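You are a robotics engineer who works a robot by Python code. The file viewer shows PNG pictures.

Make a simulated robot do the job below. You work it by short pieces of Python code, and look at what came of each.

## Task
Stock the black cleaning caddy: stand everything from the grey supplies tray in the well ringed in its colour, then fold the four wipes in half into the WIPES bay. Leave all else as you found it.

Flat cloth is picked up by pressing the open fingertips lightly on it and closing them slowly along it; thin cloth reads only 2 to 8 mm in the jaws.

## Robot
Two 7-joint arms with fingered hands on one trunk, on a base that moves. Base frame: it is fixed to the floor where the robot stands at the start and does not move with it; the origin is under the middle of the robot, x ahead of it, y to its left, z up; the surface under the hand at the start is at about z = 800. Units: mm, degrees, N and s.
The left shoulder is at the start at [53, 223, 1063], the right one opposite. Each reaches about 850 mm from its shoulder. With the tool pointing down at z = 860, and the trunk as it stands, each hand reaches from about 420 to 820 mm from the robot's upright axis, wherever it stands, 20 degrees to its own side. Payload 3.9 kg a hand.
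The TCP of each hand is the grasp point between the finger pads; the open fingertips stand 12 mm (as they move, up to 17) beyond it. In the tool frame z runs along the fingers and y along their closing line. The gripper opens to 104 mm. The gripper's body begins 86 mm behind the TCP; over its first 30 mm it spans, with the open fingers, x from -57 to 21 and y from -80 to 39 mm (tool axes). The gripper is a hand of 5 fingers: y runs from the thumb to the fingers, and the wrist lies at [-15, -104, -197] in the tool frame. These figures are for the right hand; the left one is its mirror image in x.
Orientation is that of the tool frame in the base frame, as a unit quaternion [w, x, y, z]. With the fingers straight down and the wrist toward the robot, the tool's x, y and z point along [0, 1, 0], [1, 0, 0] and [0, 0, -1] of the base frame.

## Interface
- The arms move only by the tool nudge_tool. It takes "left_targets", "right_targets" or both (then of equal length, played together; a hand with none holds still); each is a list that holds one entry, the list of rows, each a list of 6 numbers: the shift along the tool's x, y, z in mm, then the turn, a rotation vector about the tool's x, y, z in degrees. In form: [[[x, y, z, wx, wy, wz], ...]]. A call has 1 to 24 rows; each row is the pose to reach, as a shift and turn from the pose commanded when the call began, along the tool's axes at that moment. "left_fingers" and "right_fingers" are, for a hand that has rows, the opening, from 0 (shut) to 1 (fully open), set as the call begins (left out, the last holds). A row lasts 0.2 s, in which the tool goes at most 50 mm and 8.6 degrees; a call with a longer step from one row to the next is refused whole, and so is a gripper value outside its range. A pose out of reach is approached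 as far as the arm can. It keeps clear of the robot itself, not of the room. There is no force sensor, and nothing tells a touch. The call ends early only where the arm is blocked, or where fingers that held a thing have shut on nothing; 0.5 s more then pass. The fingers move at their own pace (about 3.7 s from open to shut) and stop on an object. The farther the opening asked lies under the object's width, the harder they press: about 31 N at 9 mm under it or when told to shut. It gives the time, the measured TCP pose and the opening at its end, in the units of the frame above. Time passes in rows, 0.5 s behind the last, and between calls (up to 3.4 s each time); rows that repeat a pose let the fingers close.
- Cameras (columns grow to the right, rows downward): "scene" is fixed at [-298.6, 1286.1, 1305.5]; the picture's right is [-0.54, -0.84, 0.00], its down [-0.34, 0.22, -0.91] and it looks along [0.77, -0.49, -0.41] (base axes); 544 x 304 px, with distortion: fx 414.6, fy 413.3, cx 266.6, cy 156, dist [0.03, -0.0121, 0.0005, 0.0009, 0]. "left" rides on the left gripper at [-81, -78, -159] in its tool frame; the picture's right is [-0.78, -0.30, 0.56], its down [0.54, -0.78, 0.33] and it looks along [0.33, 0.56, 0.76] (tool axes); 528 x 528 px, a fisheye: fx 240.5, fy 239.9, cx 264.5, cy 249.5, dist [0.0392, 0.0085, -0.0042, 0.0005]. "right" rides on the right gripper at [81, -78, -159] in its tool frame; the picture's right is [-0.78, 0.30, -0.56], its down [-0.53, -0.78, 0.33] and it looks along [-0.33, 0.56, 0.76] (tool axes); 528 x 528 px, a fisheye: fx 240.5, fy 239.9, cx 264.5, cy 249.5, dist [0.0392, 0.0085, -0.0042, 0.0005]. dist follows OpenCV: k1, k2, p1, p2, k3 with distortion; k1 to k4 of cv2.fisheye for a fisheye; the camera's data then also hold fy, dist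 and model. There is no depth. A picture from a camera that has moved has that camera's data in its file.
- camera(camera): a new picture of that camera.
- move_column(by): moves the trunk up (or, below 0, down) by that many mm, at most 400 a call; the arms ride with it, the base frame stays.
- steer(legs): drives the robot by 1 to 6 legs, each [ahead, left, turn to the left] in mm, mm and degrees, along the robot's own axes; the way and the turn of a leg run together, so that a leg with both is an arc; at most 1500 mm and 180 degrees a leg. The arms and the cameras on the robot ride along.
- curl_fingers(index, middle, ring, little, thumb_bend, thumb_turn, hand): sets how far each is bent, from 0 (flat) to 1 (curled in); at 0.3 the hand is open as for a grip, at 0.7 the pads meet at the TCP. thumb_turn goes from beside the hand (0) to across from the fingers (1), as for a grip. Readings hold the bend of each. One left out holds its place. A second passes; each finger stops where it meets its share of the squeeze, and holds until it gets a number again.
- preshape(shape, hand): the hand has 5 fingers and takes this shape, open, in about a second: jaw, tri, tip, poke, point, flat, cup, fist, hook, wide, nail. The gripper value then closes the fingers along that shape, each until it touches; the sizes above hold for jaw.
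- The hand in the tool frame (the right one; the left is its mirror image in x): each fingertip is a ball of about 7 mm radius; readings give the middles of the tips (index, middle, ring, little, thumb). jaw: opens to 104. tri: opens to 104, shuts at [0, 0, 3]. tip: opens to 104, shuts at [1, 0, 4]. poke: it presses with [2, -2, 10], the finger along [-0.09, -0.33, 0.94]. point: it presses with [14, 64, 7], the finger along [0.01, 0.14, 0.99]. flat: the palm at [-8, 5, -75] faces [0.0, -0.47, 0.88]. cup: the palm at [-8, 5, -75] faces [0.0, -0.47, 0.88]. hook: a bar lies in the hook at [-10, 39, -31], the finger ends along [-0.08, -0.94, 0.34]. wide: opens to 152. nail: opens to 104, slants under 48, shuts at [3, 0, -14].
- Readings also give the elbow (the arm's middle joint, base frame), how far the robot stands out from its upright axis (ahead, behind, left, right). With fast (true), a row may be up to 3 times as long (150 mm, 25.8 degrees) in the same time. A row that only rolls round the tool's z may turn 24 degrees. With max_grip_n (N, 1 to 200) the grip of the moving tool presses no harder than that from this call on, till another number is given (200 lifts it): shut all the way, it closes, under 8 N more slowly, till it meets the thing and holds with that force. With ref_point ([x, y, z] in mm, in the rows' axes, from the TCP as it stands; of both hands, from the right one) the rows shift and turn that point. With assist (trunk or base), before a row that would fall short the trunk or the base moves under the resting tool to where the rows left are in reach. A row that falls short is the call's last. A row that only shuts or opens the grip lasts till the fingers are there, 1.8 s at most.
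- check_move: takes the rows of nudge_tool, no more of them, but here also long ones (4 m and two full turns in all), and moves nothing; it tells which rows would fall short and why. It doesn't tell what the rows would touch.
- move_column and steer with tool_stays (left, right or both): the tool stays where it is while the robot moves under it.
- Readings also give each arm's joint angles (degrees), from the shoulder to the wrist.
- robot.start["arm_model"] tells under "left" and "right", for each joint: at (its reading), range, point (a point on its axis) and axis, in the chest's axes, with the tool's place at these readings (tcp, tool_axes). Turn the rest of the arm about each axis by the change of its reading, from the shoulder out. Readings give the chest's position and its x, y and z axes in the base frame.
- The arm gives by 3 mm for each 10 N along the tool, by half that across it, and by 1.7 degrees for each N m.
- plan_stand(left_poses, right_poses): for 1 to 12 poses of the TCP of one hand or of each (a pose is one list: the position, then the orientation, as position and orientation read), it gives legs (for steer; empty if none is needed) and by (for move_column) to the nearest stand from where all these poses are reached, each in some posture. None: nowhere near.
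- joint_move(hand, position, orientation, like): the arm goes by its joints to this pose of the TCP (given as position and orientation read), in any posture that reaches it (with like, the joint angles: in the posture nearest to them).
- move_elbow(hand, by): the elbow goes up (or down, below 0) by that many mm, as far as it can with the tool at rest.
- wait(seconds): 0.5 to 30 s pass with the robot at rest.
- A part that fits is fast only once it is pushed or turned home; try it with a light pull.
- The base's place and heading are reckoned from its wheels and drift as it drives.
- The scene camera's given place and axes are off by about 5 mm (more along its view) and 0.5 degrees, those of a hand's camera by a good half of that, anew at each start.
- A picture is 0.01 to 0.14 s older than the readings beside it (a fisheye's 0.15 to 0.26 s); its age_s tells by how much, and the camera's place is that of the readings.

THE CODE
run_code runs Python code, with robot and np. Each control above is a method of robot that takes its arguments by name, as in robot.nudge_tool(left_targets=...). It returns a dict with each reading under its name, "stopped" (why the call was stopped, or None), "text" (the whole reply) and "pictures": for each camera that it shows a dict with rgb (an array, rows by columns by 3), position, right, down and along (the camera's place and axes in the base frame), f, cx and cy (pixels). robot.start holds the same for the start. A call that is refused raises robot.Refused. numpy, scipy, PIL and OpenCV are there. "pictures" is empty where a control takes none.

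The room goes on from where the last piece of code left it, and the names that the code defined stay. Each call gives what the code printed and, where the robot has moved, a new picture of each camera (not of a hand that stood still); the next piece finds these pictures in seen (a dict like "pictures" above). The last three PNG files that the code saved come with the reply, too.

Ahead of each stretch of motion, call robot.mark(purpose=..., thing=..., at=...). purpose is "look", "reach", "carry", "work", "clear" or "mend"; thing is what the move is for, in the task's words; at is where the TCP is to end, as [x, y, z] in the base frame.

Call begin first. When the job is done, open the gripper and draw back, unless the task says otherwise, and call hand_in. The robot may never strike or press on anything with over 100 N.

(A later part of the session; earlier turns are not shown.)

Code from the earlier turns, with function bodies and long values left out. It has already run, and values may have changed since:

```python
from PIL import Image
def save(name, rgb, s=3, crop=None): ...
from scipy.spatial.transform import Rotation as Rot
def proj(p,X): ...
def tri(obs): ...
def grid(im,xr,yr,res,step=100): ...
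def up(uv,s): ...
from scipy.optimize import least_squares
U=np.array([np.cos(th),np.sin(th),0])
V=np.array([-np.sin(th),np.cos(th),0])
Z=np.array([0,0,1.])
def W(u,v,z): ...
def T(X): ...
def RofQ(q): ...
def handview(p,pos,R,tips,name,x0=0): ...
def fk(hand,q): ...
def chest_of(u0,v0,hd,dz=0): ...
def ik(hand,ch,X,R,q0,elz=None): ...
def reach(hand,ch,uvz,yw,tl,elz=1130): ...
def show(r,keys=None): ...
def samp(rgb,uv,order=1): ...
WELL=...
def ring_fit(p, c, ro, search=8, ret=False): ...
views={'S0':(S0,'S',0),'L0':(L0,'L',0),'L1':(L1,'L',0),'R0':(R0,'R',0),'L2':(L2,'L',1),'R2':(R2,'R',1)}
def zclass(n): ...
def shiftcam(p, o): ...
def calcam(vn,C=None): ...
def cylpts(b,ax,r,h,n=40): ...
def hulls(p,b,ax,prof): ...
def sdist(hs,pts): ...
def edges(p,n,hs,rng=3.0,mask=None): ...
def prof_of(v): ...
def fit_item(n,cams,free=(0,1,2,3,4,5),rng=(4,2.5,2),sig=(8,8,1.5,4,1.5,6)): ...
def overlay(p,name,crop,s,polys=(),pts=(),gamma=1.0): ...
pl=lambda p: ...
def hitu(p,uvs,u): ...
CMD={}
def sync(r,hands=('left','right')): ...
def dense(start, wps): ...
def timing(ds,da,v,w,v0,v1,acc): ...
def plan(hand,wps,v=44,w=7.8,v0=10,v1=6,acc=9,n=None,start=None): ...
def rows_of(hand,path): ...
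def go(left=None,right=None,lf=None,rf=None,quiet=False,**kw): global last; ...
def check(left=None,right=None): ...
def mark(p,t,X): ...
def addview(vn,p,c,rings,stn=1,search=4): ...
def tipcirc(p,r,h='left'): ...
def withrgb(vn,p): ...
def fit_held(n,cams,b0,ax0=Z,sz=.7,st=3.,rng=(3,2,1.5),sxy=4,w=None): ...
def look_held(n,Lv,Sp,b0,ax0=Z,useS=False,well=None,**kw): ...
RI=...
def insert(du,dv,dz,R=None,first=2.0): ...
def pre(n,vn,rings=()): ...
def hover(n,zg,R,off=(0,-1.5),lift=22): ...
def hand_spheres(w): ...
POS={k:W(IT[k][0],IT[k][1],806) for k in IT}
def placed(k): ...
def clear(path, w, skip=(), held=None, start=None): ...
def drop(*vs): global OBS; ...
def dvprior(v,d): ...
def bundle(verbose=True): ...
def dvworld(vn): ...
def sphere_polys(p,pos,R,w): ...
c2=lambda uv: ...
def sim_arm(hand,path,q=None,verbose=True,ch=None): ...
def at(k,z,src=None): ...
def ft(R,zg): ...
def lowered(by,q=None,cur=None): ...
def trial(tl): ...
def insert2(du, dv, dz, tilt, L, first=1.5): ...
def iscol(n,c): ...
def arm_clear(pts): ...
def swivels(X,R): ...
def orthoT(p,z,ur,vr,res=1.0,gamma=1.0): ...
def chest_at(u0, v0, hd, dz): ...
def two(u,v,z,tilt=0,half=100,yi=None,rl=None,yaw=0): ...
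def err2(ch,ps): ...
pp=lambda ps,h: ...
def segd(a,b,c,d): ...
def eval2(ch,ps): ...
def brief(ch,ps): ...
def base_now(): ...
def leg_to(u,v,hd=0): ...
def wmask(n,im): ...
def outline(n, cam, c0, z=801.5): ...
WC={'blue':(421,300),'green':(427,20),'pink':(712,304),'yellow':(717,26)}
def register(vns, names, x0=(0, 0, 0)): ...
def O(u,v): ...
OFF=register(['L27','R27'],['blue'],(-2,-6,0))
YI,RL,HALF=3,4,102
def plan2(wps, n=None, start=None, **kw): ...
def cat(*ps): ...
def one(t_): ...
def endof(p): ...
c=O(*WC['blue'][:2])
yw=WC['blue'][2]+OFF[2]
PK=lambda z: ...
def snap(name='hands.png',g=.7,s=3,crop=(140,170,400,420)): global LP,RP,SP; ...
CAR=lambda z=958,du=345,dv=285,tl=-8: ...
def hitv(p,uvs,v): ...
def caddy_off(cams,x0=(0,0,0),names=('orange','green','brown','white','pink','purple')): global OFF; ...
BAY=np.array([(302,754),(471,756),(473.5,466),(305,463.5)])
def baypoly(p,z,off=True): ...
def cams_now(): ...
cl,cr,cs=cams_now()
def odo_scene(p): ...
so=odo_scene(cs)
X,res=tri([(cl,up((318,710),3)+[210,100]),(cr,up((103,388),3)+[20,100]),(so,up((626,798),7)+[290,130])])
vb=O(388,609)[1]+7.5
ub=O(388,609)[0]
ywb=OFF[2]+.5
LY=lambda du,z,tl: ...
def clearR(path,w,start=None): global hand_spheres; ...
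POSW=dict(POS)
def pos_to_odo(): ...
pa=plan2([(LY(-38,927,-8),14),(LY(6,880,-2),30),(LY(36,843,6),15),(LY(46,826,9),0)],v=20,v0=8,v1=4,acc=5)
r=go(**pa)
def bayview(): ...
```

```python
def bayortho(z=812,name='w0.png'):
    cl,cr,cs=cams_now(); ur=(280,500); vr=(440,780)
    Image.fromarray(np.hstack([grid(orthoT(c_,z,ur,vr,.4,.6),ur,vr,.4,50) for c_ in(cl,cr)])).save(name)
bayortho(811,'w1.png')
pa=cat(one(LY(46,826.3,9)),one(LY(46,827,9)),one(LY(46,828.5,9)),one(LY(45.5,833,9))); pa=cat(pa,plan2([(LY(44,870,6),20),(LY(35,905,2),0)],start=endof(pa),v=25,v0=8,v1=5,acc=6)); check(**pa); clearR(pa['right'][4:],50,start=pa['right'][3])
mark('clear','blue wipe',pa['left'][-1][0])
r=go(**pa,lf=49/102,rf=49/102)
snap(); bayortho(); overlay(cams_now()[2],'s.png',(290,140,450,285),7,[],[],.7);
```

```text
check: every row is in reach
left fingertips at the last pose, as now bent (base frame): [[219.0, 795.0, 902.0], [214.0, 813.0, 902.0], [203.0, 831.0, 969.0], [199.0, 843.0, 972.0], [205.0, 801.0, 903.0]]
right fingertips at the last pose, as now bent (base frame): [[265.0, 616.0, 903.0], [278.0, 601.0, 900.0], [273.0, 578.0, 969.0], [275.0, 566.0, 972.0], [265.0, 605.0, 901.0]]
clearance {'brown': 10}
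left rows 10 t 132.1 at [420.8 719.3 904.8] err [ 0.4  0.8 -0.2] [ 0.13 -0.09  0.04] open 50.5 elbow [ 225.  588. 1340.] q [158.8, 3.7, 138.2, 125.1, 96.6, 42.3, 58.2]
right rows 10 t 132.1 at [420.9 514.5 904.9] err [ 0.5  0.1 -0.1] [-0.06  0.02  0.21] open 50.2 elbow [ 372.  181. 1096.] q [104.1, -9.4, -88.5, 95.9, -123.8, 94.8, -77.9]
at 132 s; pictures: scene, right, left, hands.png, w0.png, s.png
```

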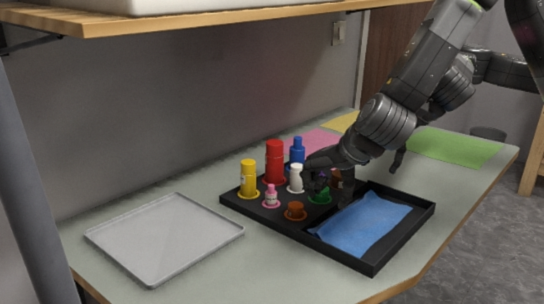

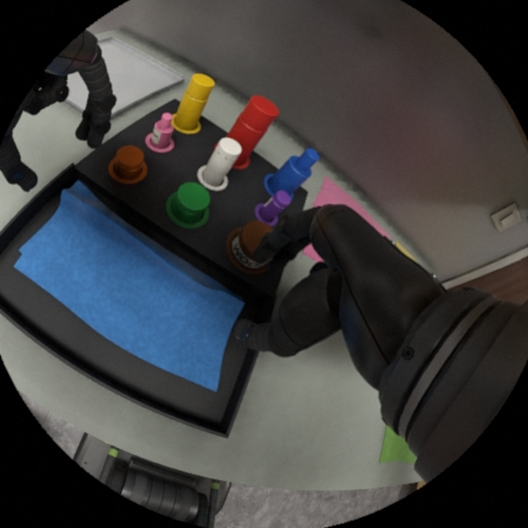

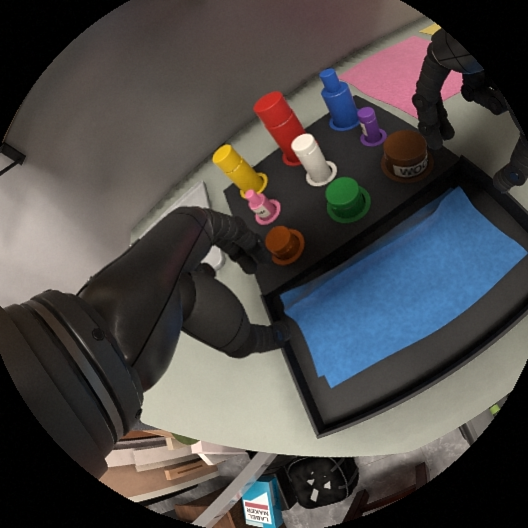

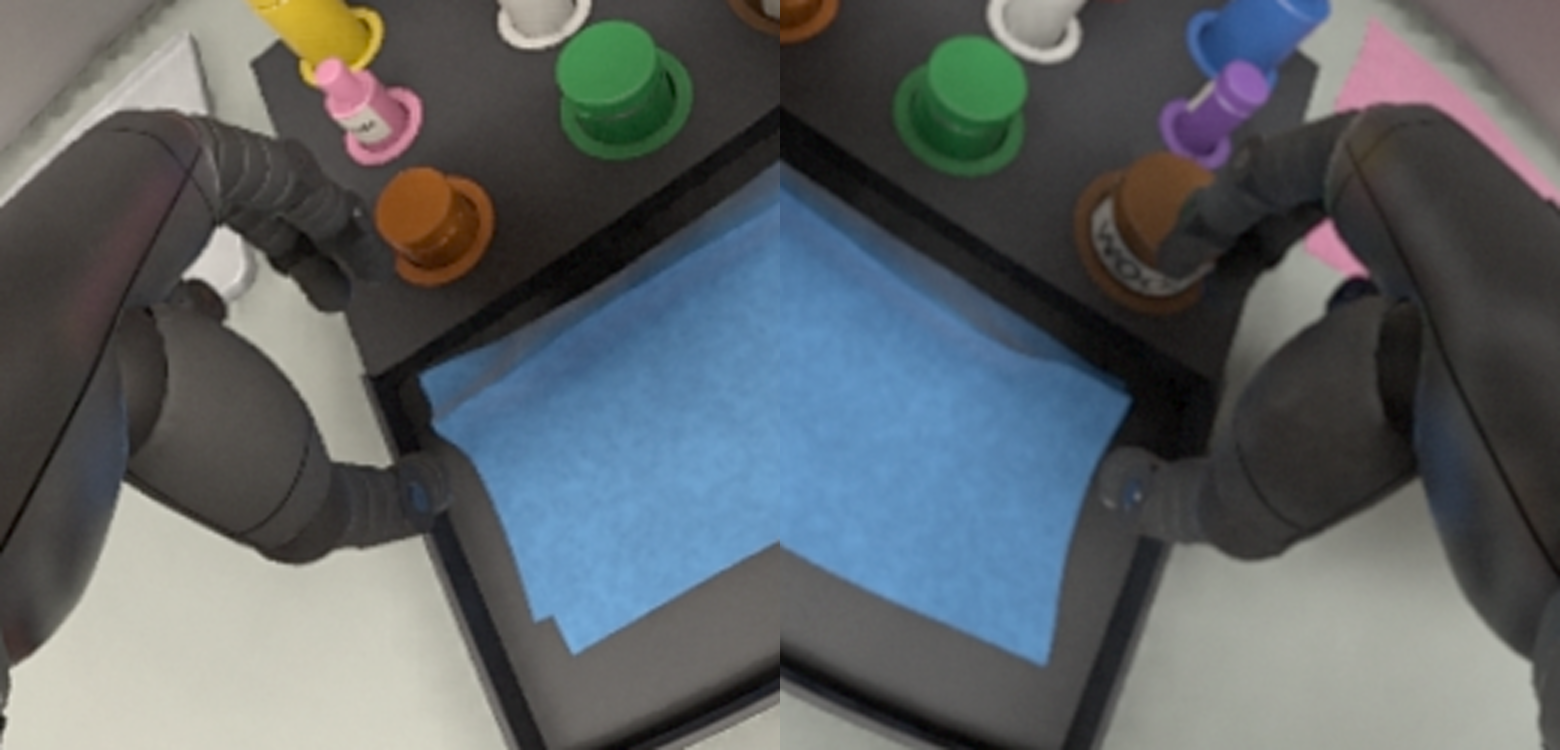

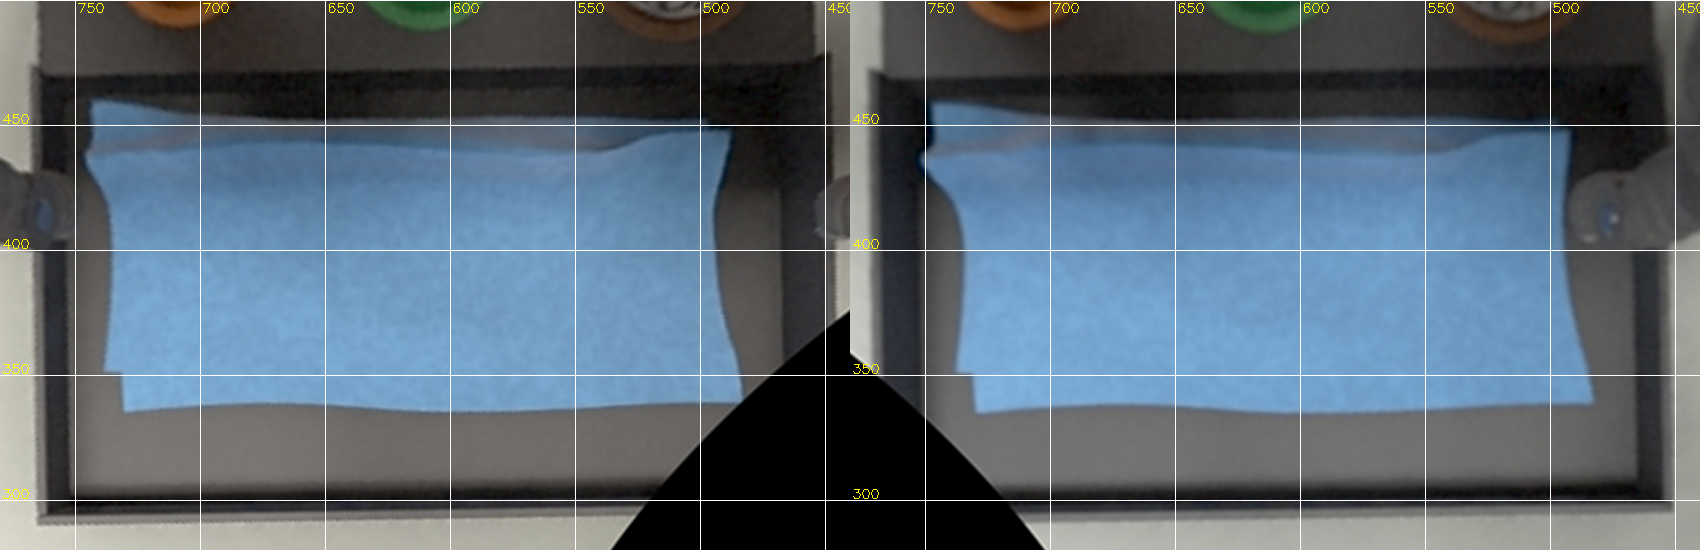

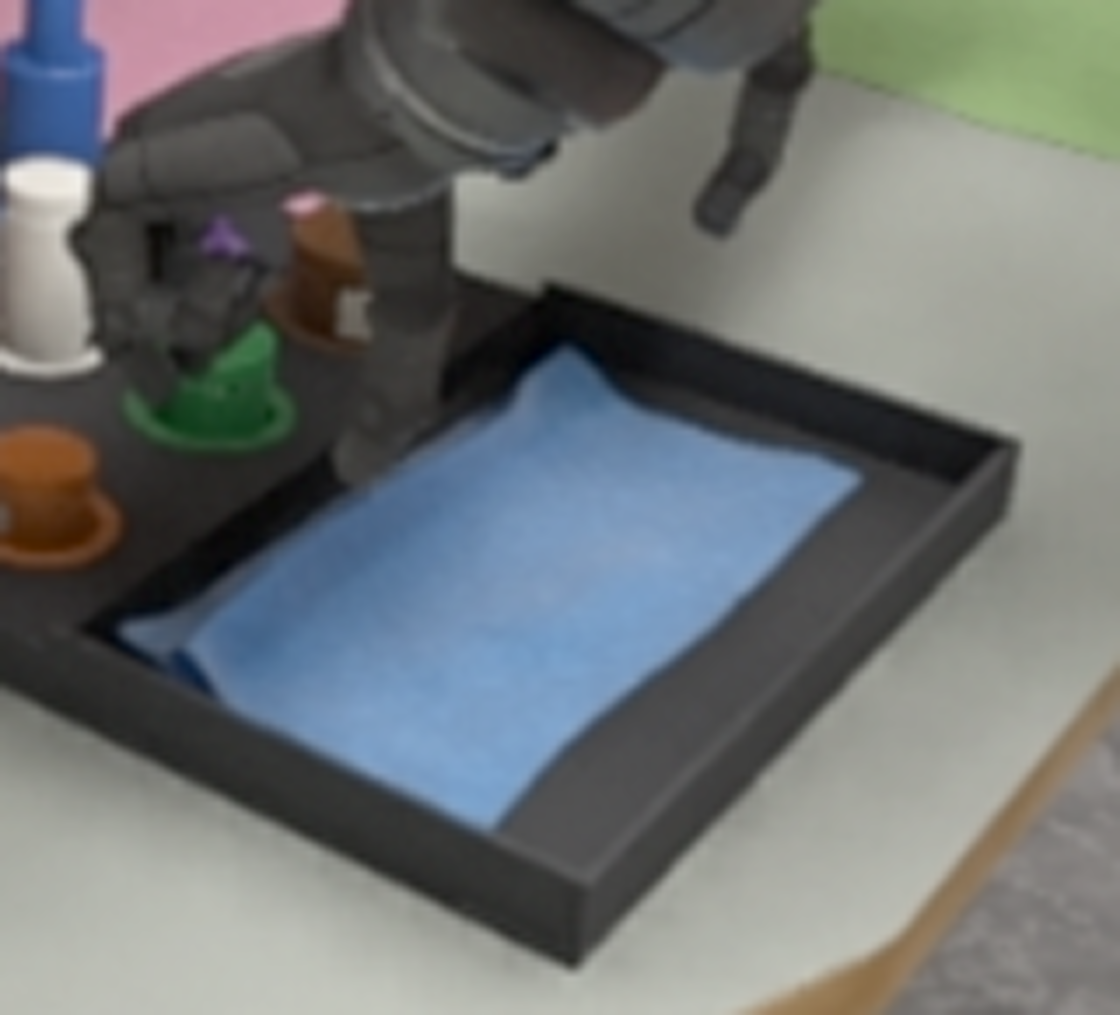

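```python
mark('reach','pink wipe',W(710,405,812))
r=robot.steer(legs=[leg_to(18,112)]); last=r; print(r['stopped'],base_now(),T(r['left_position']),T(r['right_position'])); sync(last)
snap(); cl,cr,cs=cams_now()
caddy_off([cl],(-2,-5,0)); register(['La'],['pink'],OFF); register(['Ra'],['pink'],OFF); OFF=register(['La','Ra'],['pink'],OFF); pos_to_odo()
def setpick(k,du=-5):
    global c,yw,PK
    c=O(WC[k][0]+du,WC[k][1]); yw=WC[k][2]+OFF[2]; print(k,c.round(1),round(yw,1),'rel',(c-base_now()[0]).round(0))
    PK=lambda z,du=0,dv=0,tl=0:two(c[0]+du,c[1]+dv,z,tl,half=HALF,yaw=yw)
setpick('pink')
pa=cat(plan2([(PK(900,-190,8),50),(PK(858),30),(PK(821),0)],v1=10),one(PK(815.5)),one(PK(812)),one(PK(810.3))); check(**pa); print(len(pa['left']))
for h in pa: sim_arm(h,pa[h])
clear(pa['left'],50)
```

```text
None (array([ 21.8291219 , 110.86938007]), np.float64(0.09999999999999787)) [440.01917043 502.60439677 903.4       ] [440.50810315 298.23189142 904.3       ]
caddy [-1.9  -2.59  0.31] n 63 med 0.44 bay centre [384.4 606.1]
register [-5.68 -0.85 -0.02] median 0.67 {'pink': 1707}
register [-7.86 -0.82  0.25] median 0.76 {'pink': 1361}
register [-6.45 -1.08  0.16] median 0.88 {'pink': 3068}
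pink [698.1 309.6] -0.5 rel [676. 199.]
check: every row is in reach
left fingertips at the last pose, as now bent (base frame): [[600.0, 577.0, 809.0], [596.0, 595.0, 807.0], [553.0, 606.0, 865.0], [550.0, 618.0, 871.0], [534.0, 573.0, 809.0]]
right fingertips at the last pose, as now bent (base frame): [[646.0, 401.0, 808.0], [653.0, 384.0, 807.0], [620.0, 353.0, 864.0], [623.0, 341.0, 870.0], [587.0, 373.0, 808.0]]
14
  arm: shelf (77, 0.4, [665.0, 413.0, 866.0], [359.0, 282.0, 1214.0]) err 0.0 end q [119.  -9. 143.  70.  93.  38. 107.] elbow [ 383.  299. 1162.] min q4 70
  arm: shelf (102, 1.0, [587.0, 212.0, 882.0], [403.0, -113.0, 1076.0]) err 0.0 end q [  93.   -6.  -91.   46. -123.   61. -119.] elbow [ 397.  -55. 1032.] min q4 46
clearance {'blue': 33, 'brown': 38}
at 134 s; pictures: scene, right, left, hands.png
```

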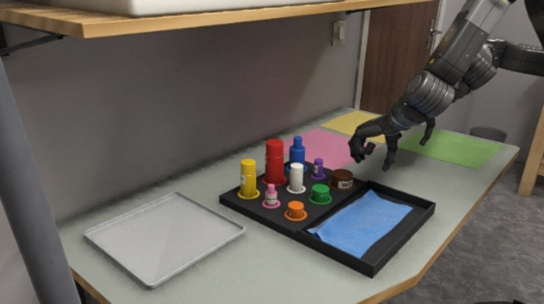

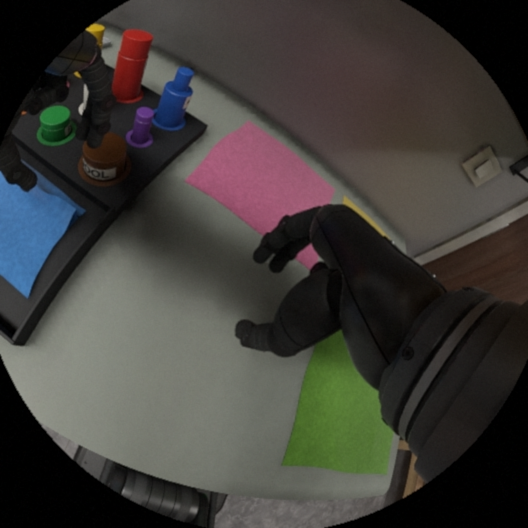

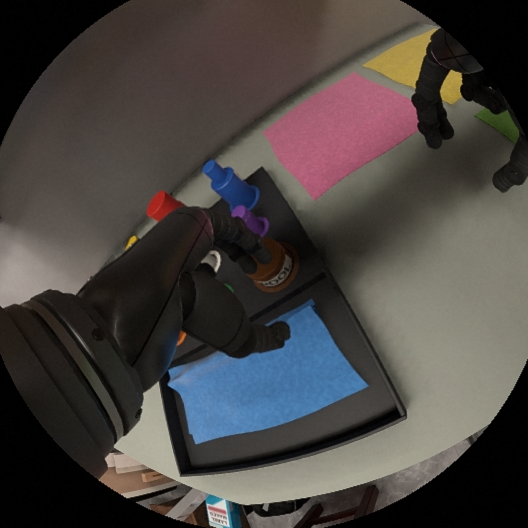

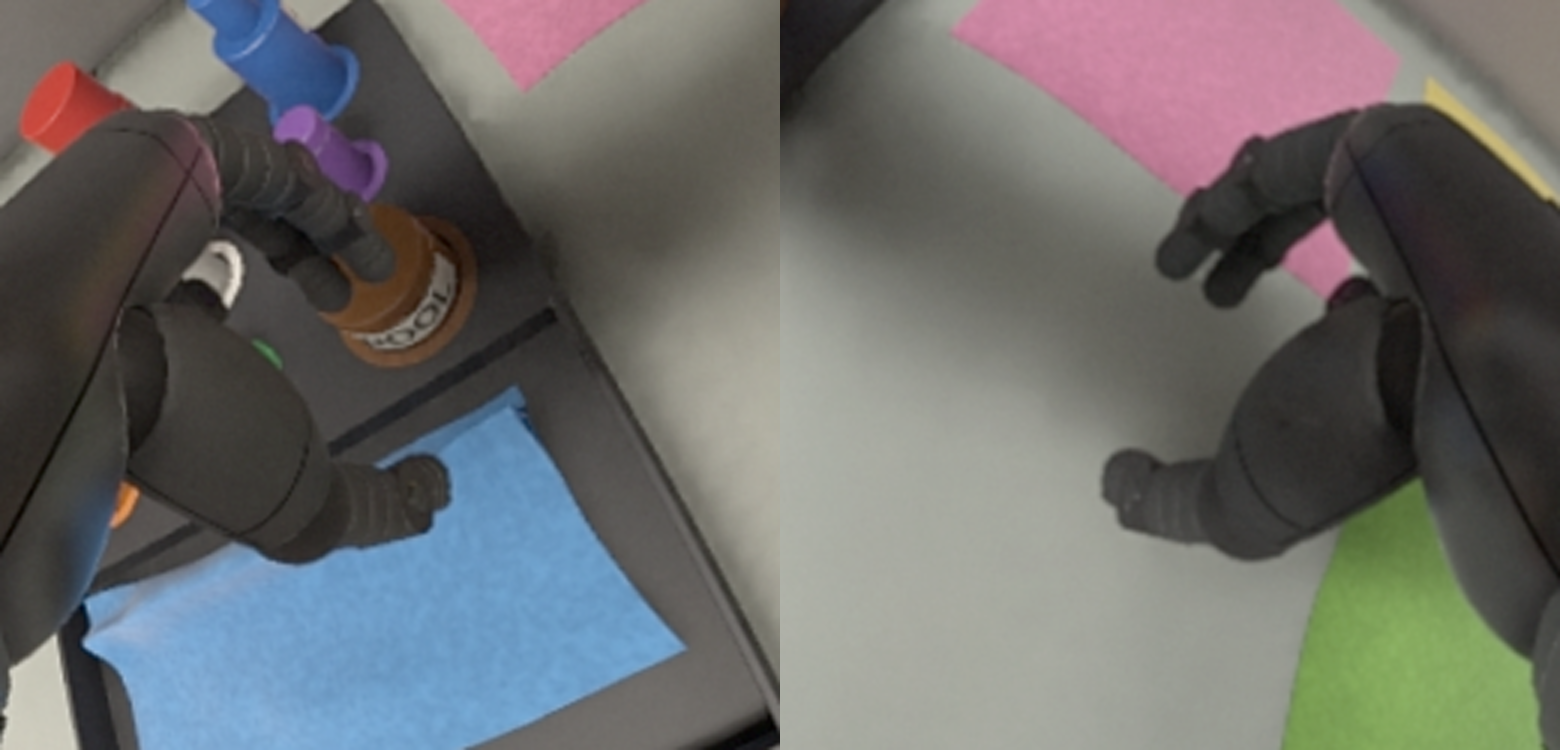

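```python
setpick('pink',-3)
pa=cat(plan2([(PK(900,-190,8),50),(PK(858),30),(PK(821),0)],v1=10),one(PK(815.5)),one(PK(812)),one(PK(810.3)))
r=go(**pa); show(r,['fingertips'])
snap(); cl,cr,cs=cams_now()
def pickortho(name='w0.png',z=802):
    cl,cr,cs=cams_now(); ur=(c[0]-150,c[0]+150); vr=(c[1]-160,c[1]+160)
    Image.fromarray(np.hstack([grid(orthoT(k,z,ur,vr,.42,.7),ur,vr,.42,50) for k in(cl,cr)])).save(name)
pickortho()
```

```text
pink [700.1 309.6] -0.5 rel [678. 199.]
left rows 14 t 137.7 at [701.8 409.1 812.4] err [ 0.8 -2.5  2.1] [0.24 0.1  0.03] open 50.8 elbow [ 380.  308. 1175.] q [121.2, -6.6, 147.8, 70.2, 87.9, 34.6, 107.8]
right rows 14 t 137.7 at [699.9 205.7 811.6] err [ 0.6 -1.9  1.3] [ 0.31 -0.05  0.25] open 50.0 elbow [ 397.  -60. 1035.] q [93.4, -5.6, -92.2, 47.1, -122.5, 60.3, -118.6]
left_fingertips [[-8.1, 32.5, 3.9], [8.9, 32.6, 3.8], [24.6, -6.8, -55.7], [36.5, -7.7, -61.6], [0.8, -33.5, 2.9]]
right_fingertips [[8.2, 32.1, 5.0], [-9.0, 32.0, 4.1], [-24.8, -6.7, -55.1], [-37.2, -7.9, -62.1], [0.4, -32.6, 3.3]]
at 138 s; pictures: scene, right, left, hands.png, w0.png
```

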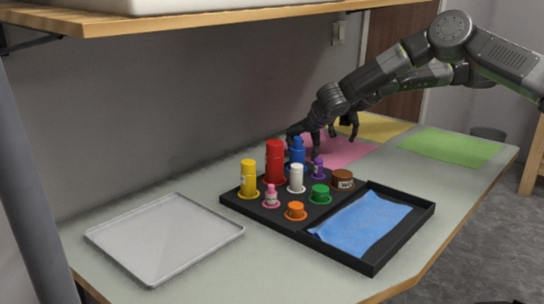

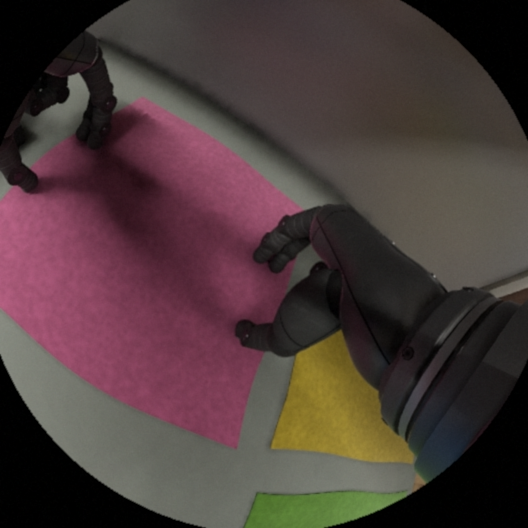

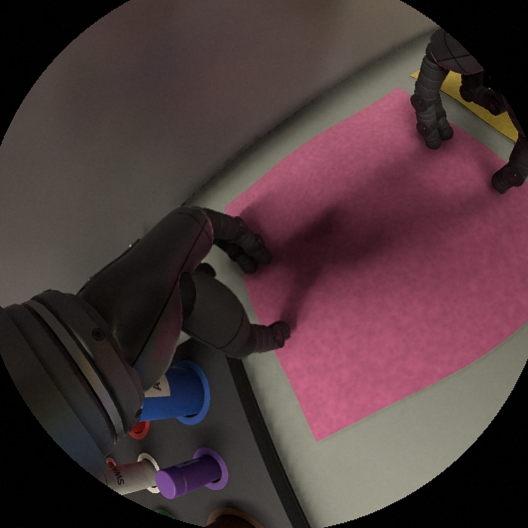

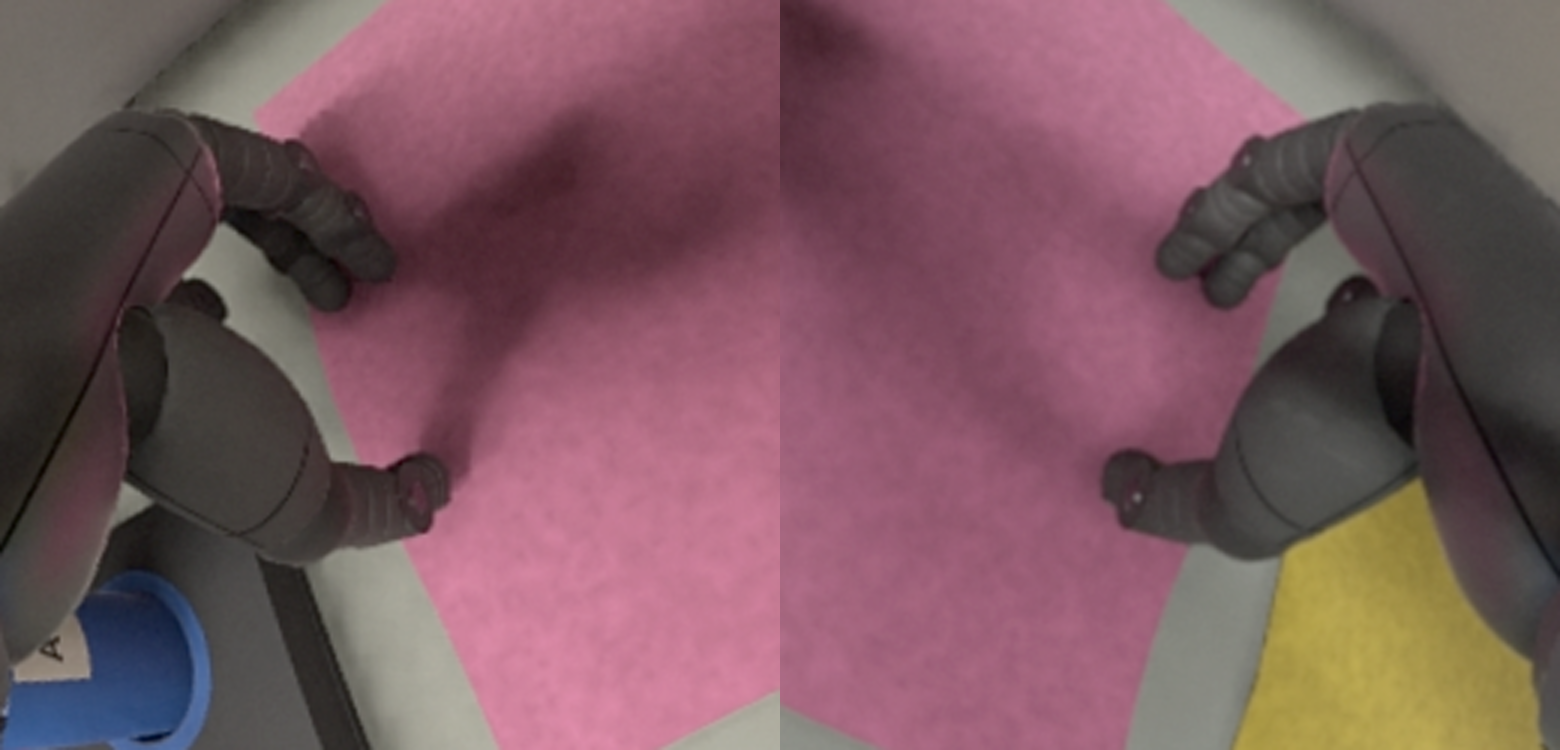

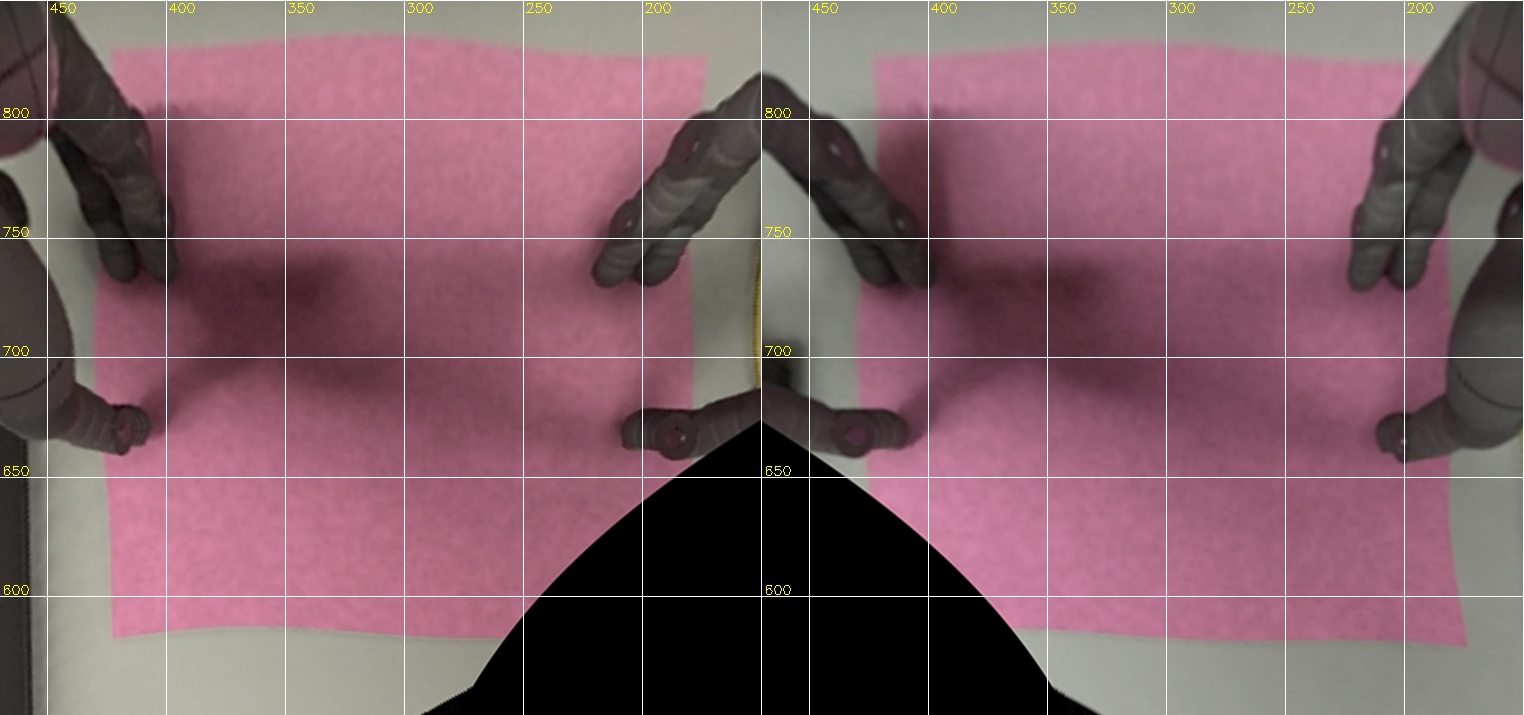

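```python
def pinch(zl=809.9,zr=809.5,nh=12):
    t_={'left':PK(zl)['left'],'right':PK(zr)['right']}
    pa=cat(*[one(t_)]*nh,*[one(PK(z)) for z in(814,821,832,842,846)])
    r=go(**pa,lf=0,rf=0,max_grip_n=20); show(r,['fingertips']); snap(s=4,crop=(180,200,380,400))
mark('work','pink wipe',PK(846)['left'][0])
pinch()
```

```text
left rows 17 t 144.4 at [701.5 409.5 847.1] err [ 0.5 -2.1  1.1] [0.24 0.1  0.03] open 0.0 elbow [ 371.  304. 1195.] q [125.1, -7.3, 146.9, 71.3, 83.4, 36.5, 112.0]
right rows 17 t 144.4 at [699.8 206.2 846.9] err [ 0.5 -1.4  0.9] [0.24 0.04 0.25] open 0.0 elbow [ 399.  -62. 1054.] q [96.7, -5.1, -90.7, 48.4, -120.3, 63.3, -119.8]
left_fingertips [[-10.2, 1.6, 4.6], [12.9, -1.0, 2.3], [25.6, -3.3, -64.6], [37.5, -5.8, -70.2], [0.6, -8.6, 3.1]]
right_fingertips [[9.3, 4.1, 3.7], [-9.3, 0.8, 3.0], [-24.9, -7.2, -57.3], [-35.3, -8.3, -64.1], [1.4, -3.9, 2.5]]
at 145 s; pictures: scene, right, left, hands.png
```

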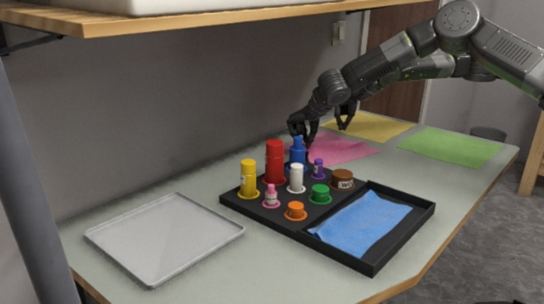

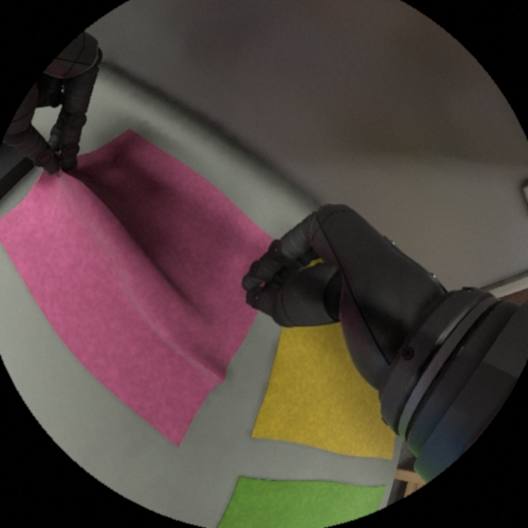

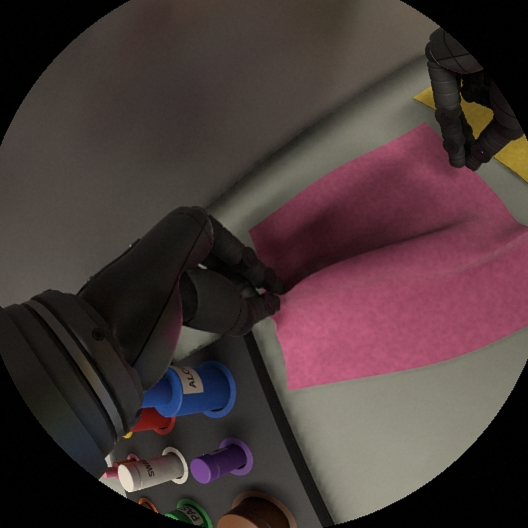

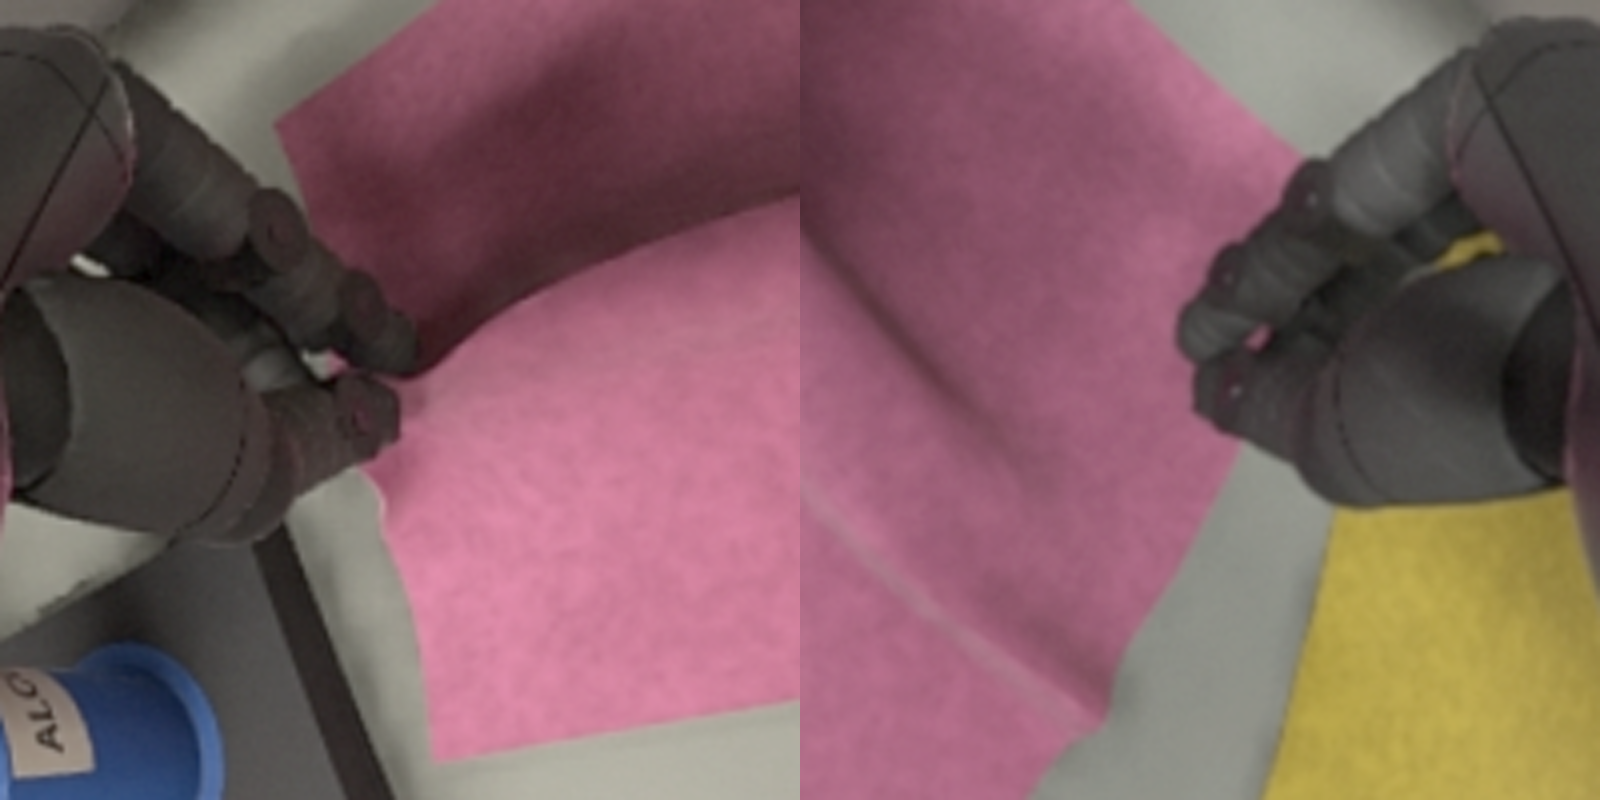

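```python
snap(); pickortho(); save('s.png',SP['rgb'],9,(255,85,405,185))
```

```text
at 145 s; pictures: hands.png, w0.png, s.png
```

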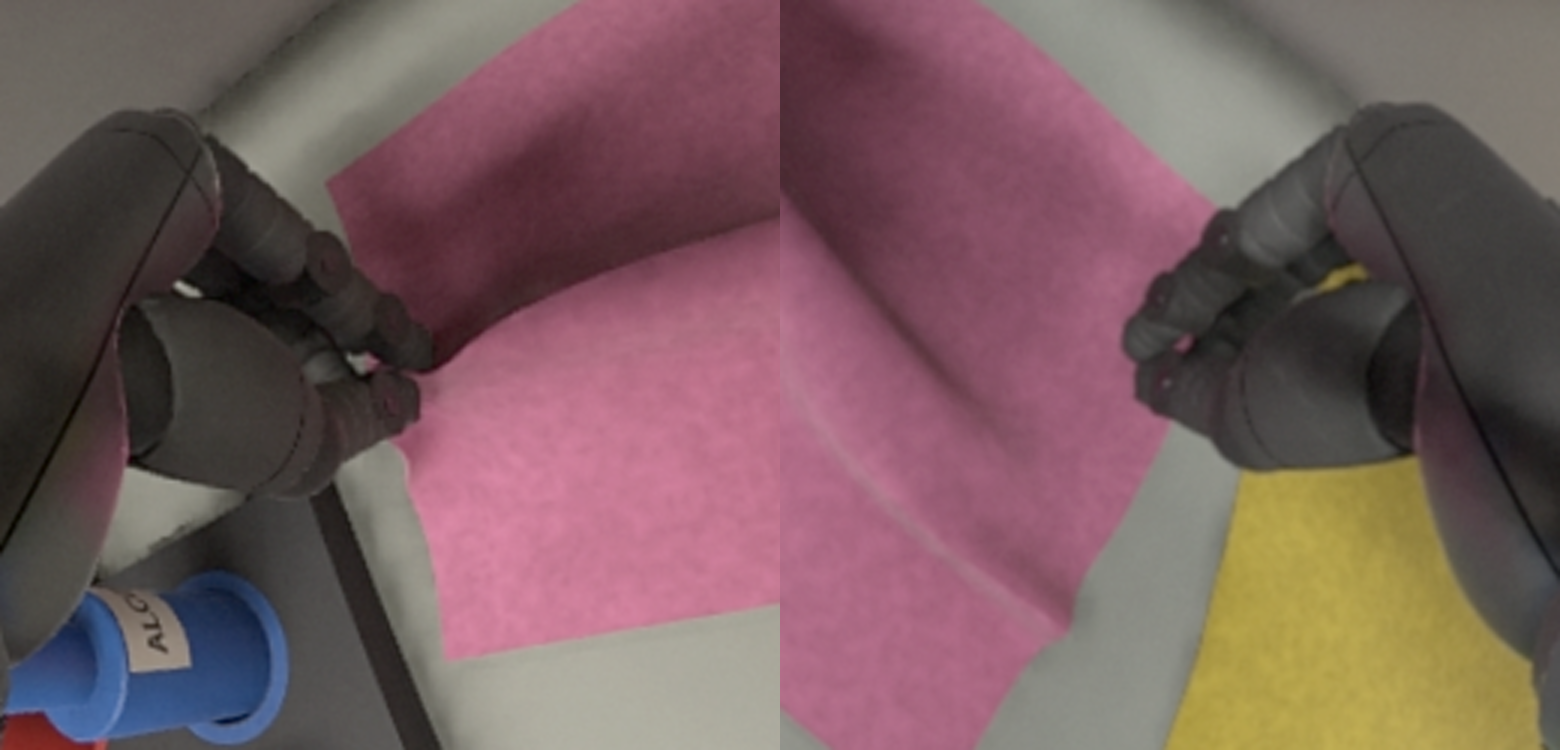

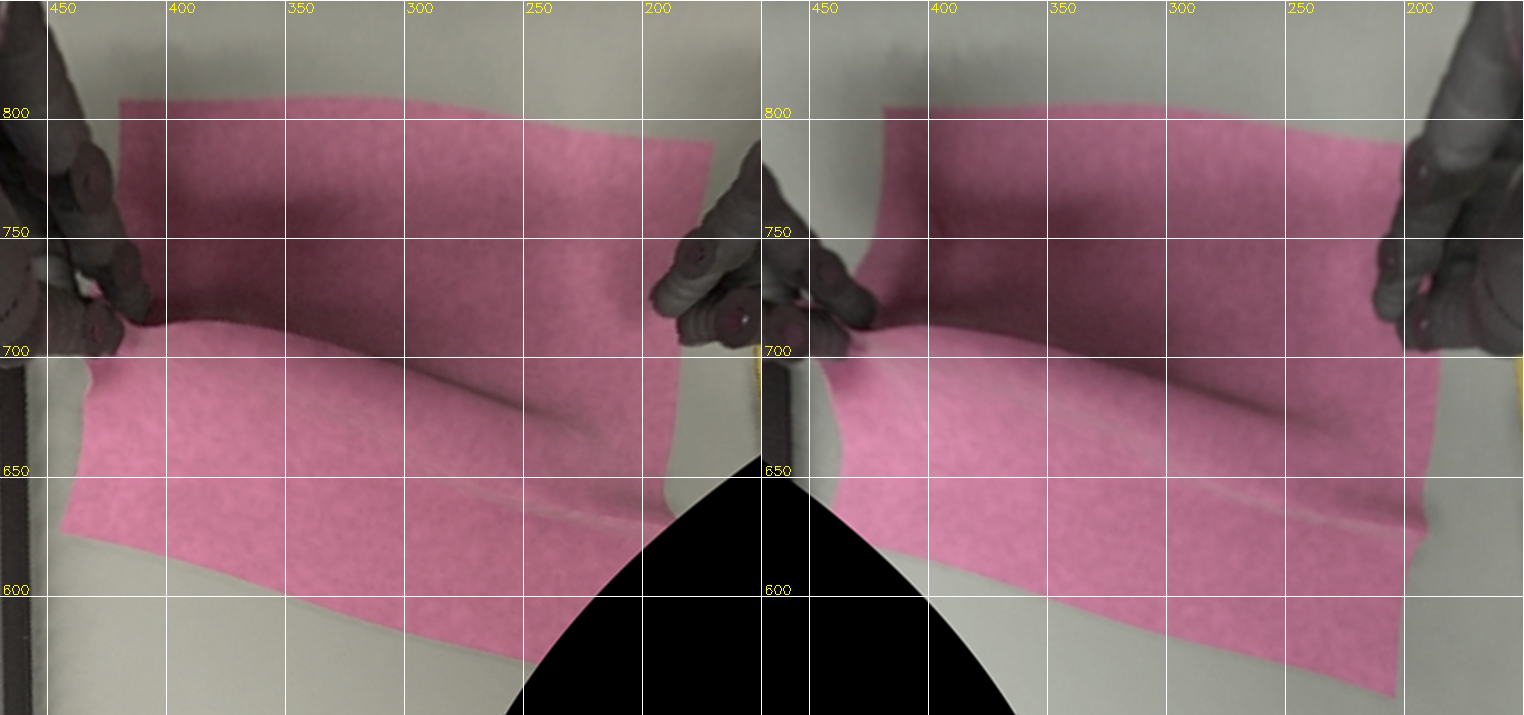

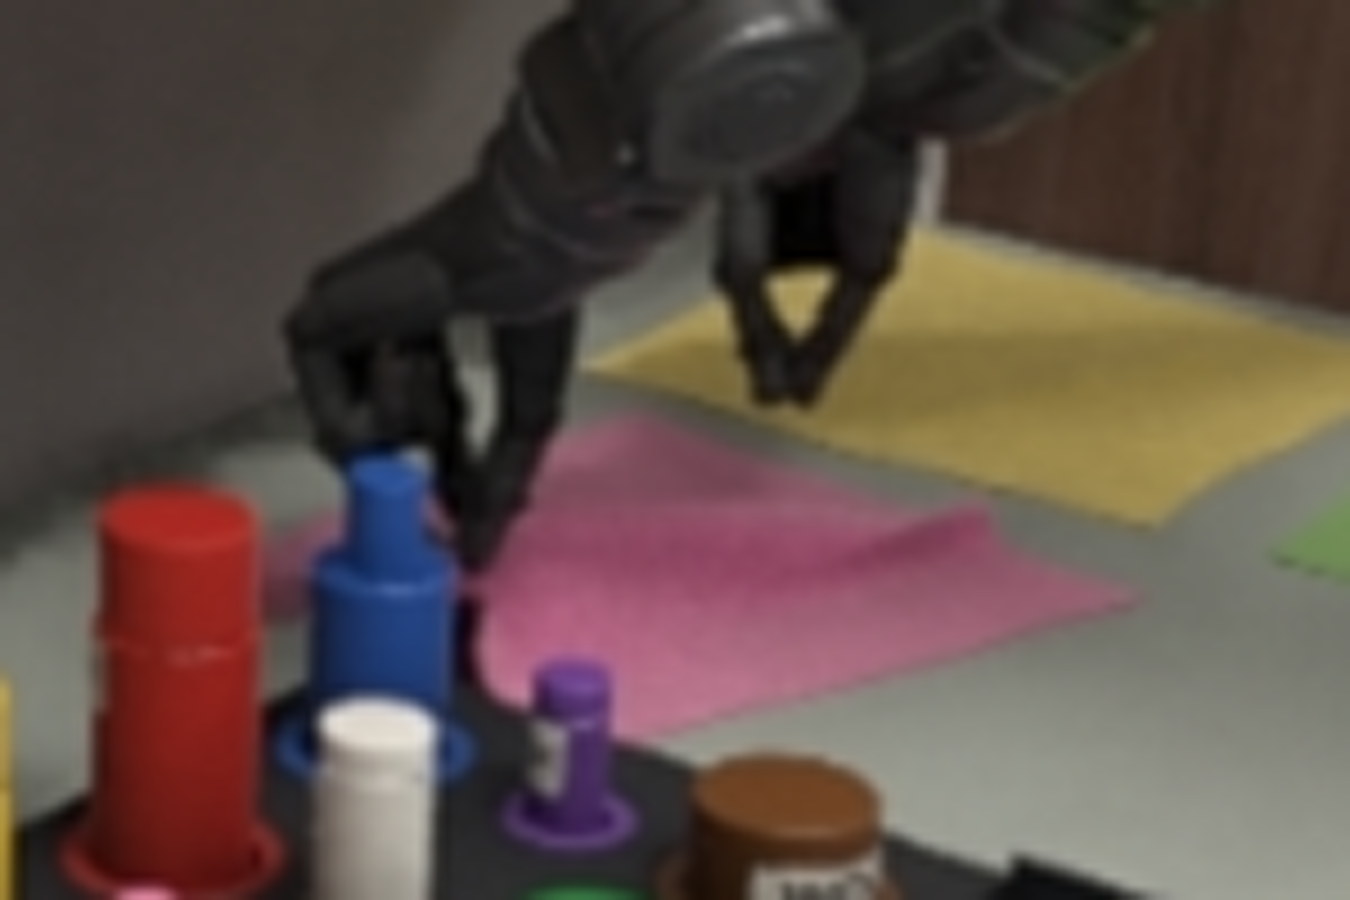

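```python
def rtip(u,v,z,tl):
    R=two(0,0,0,tl,yaw=yw)['right'][1]; return (W(u,v,z)-R.apply([0,32,4.4]),R)
st_=CMD['right']; vR=207.6
p1=plan('right',[(*rtip(700,vR,848,-7),15),(*rtip(692,vR,816,-10),0)],n=9,v1=6)
p1+=[rtip(692,vR,809,-10),rtip(692,vR,805.2,-10),rtip(693,vR,805,-10)]
for f in (.1,.25,.45,.65,.83,.95,1): p1.append(rtip(693+f*39,vR,805,-10+3*f))
check(right=p1); sim_arm('right',p1)
mark('mend','pink wipe',p1[-1][0])
r=go(right=p1,rf=49/102); show(r,['right_fingertips'])
snap(); pickortho()
```

```text
check: every row is in reach
right fingertips at the last pose, as now bent (base frame): [[623.0, 392.0, 811.0], [626.0, 373.0, 810.0], [631.0, 354.0, 871.0], [635.0, 343.0, 877.0], [618.0, 382.0, 812.0]]
  arm: shelf (116, 1.0, [673.0, 206.0, 852.0], [401.0, -63.0, 1057.0]) err 0.0 end q [  94.  -12.  -89.   32. -114.   63. -131.] elbow [ 392.  -24. 1036.] min q4 32
right rows 19 t 149.0 at [700.7 204.8 814.9] err [-0.1 -1.1  1.8] [-0.08  0.01  0.2 ] open 49.7 elbow [ 390.  -29. 1039.] q [94.0, -11.1, -88.9, 33.2, -113.3, 62.9, -131.1]
right_fingertips [[9.1, 32.4, 4.9], [-9.0, 32.2, 4.2], [-24.9, -6.8, -56.4], [-36.6, -8.2, -62.1], [0.6, -32.3, 3.2]]
at 149 s; pictures: scene, right, hands.png, w0.png
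```

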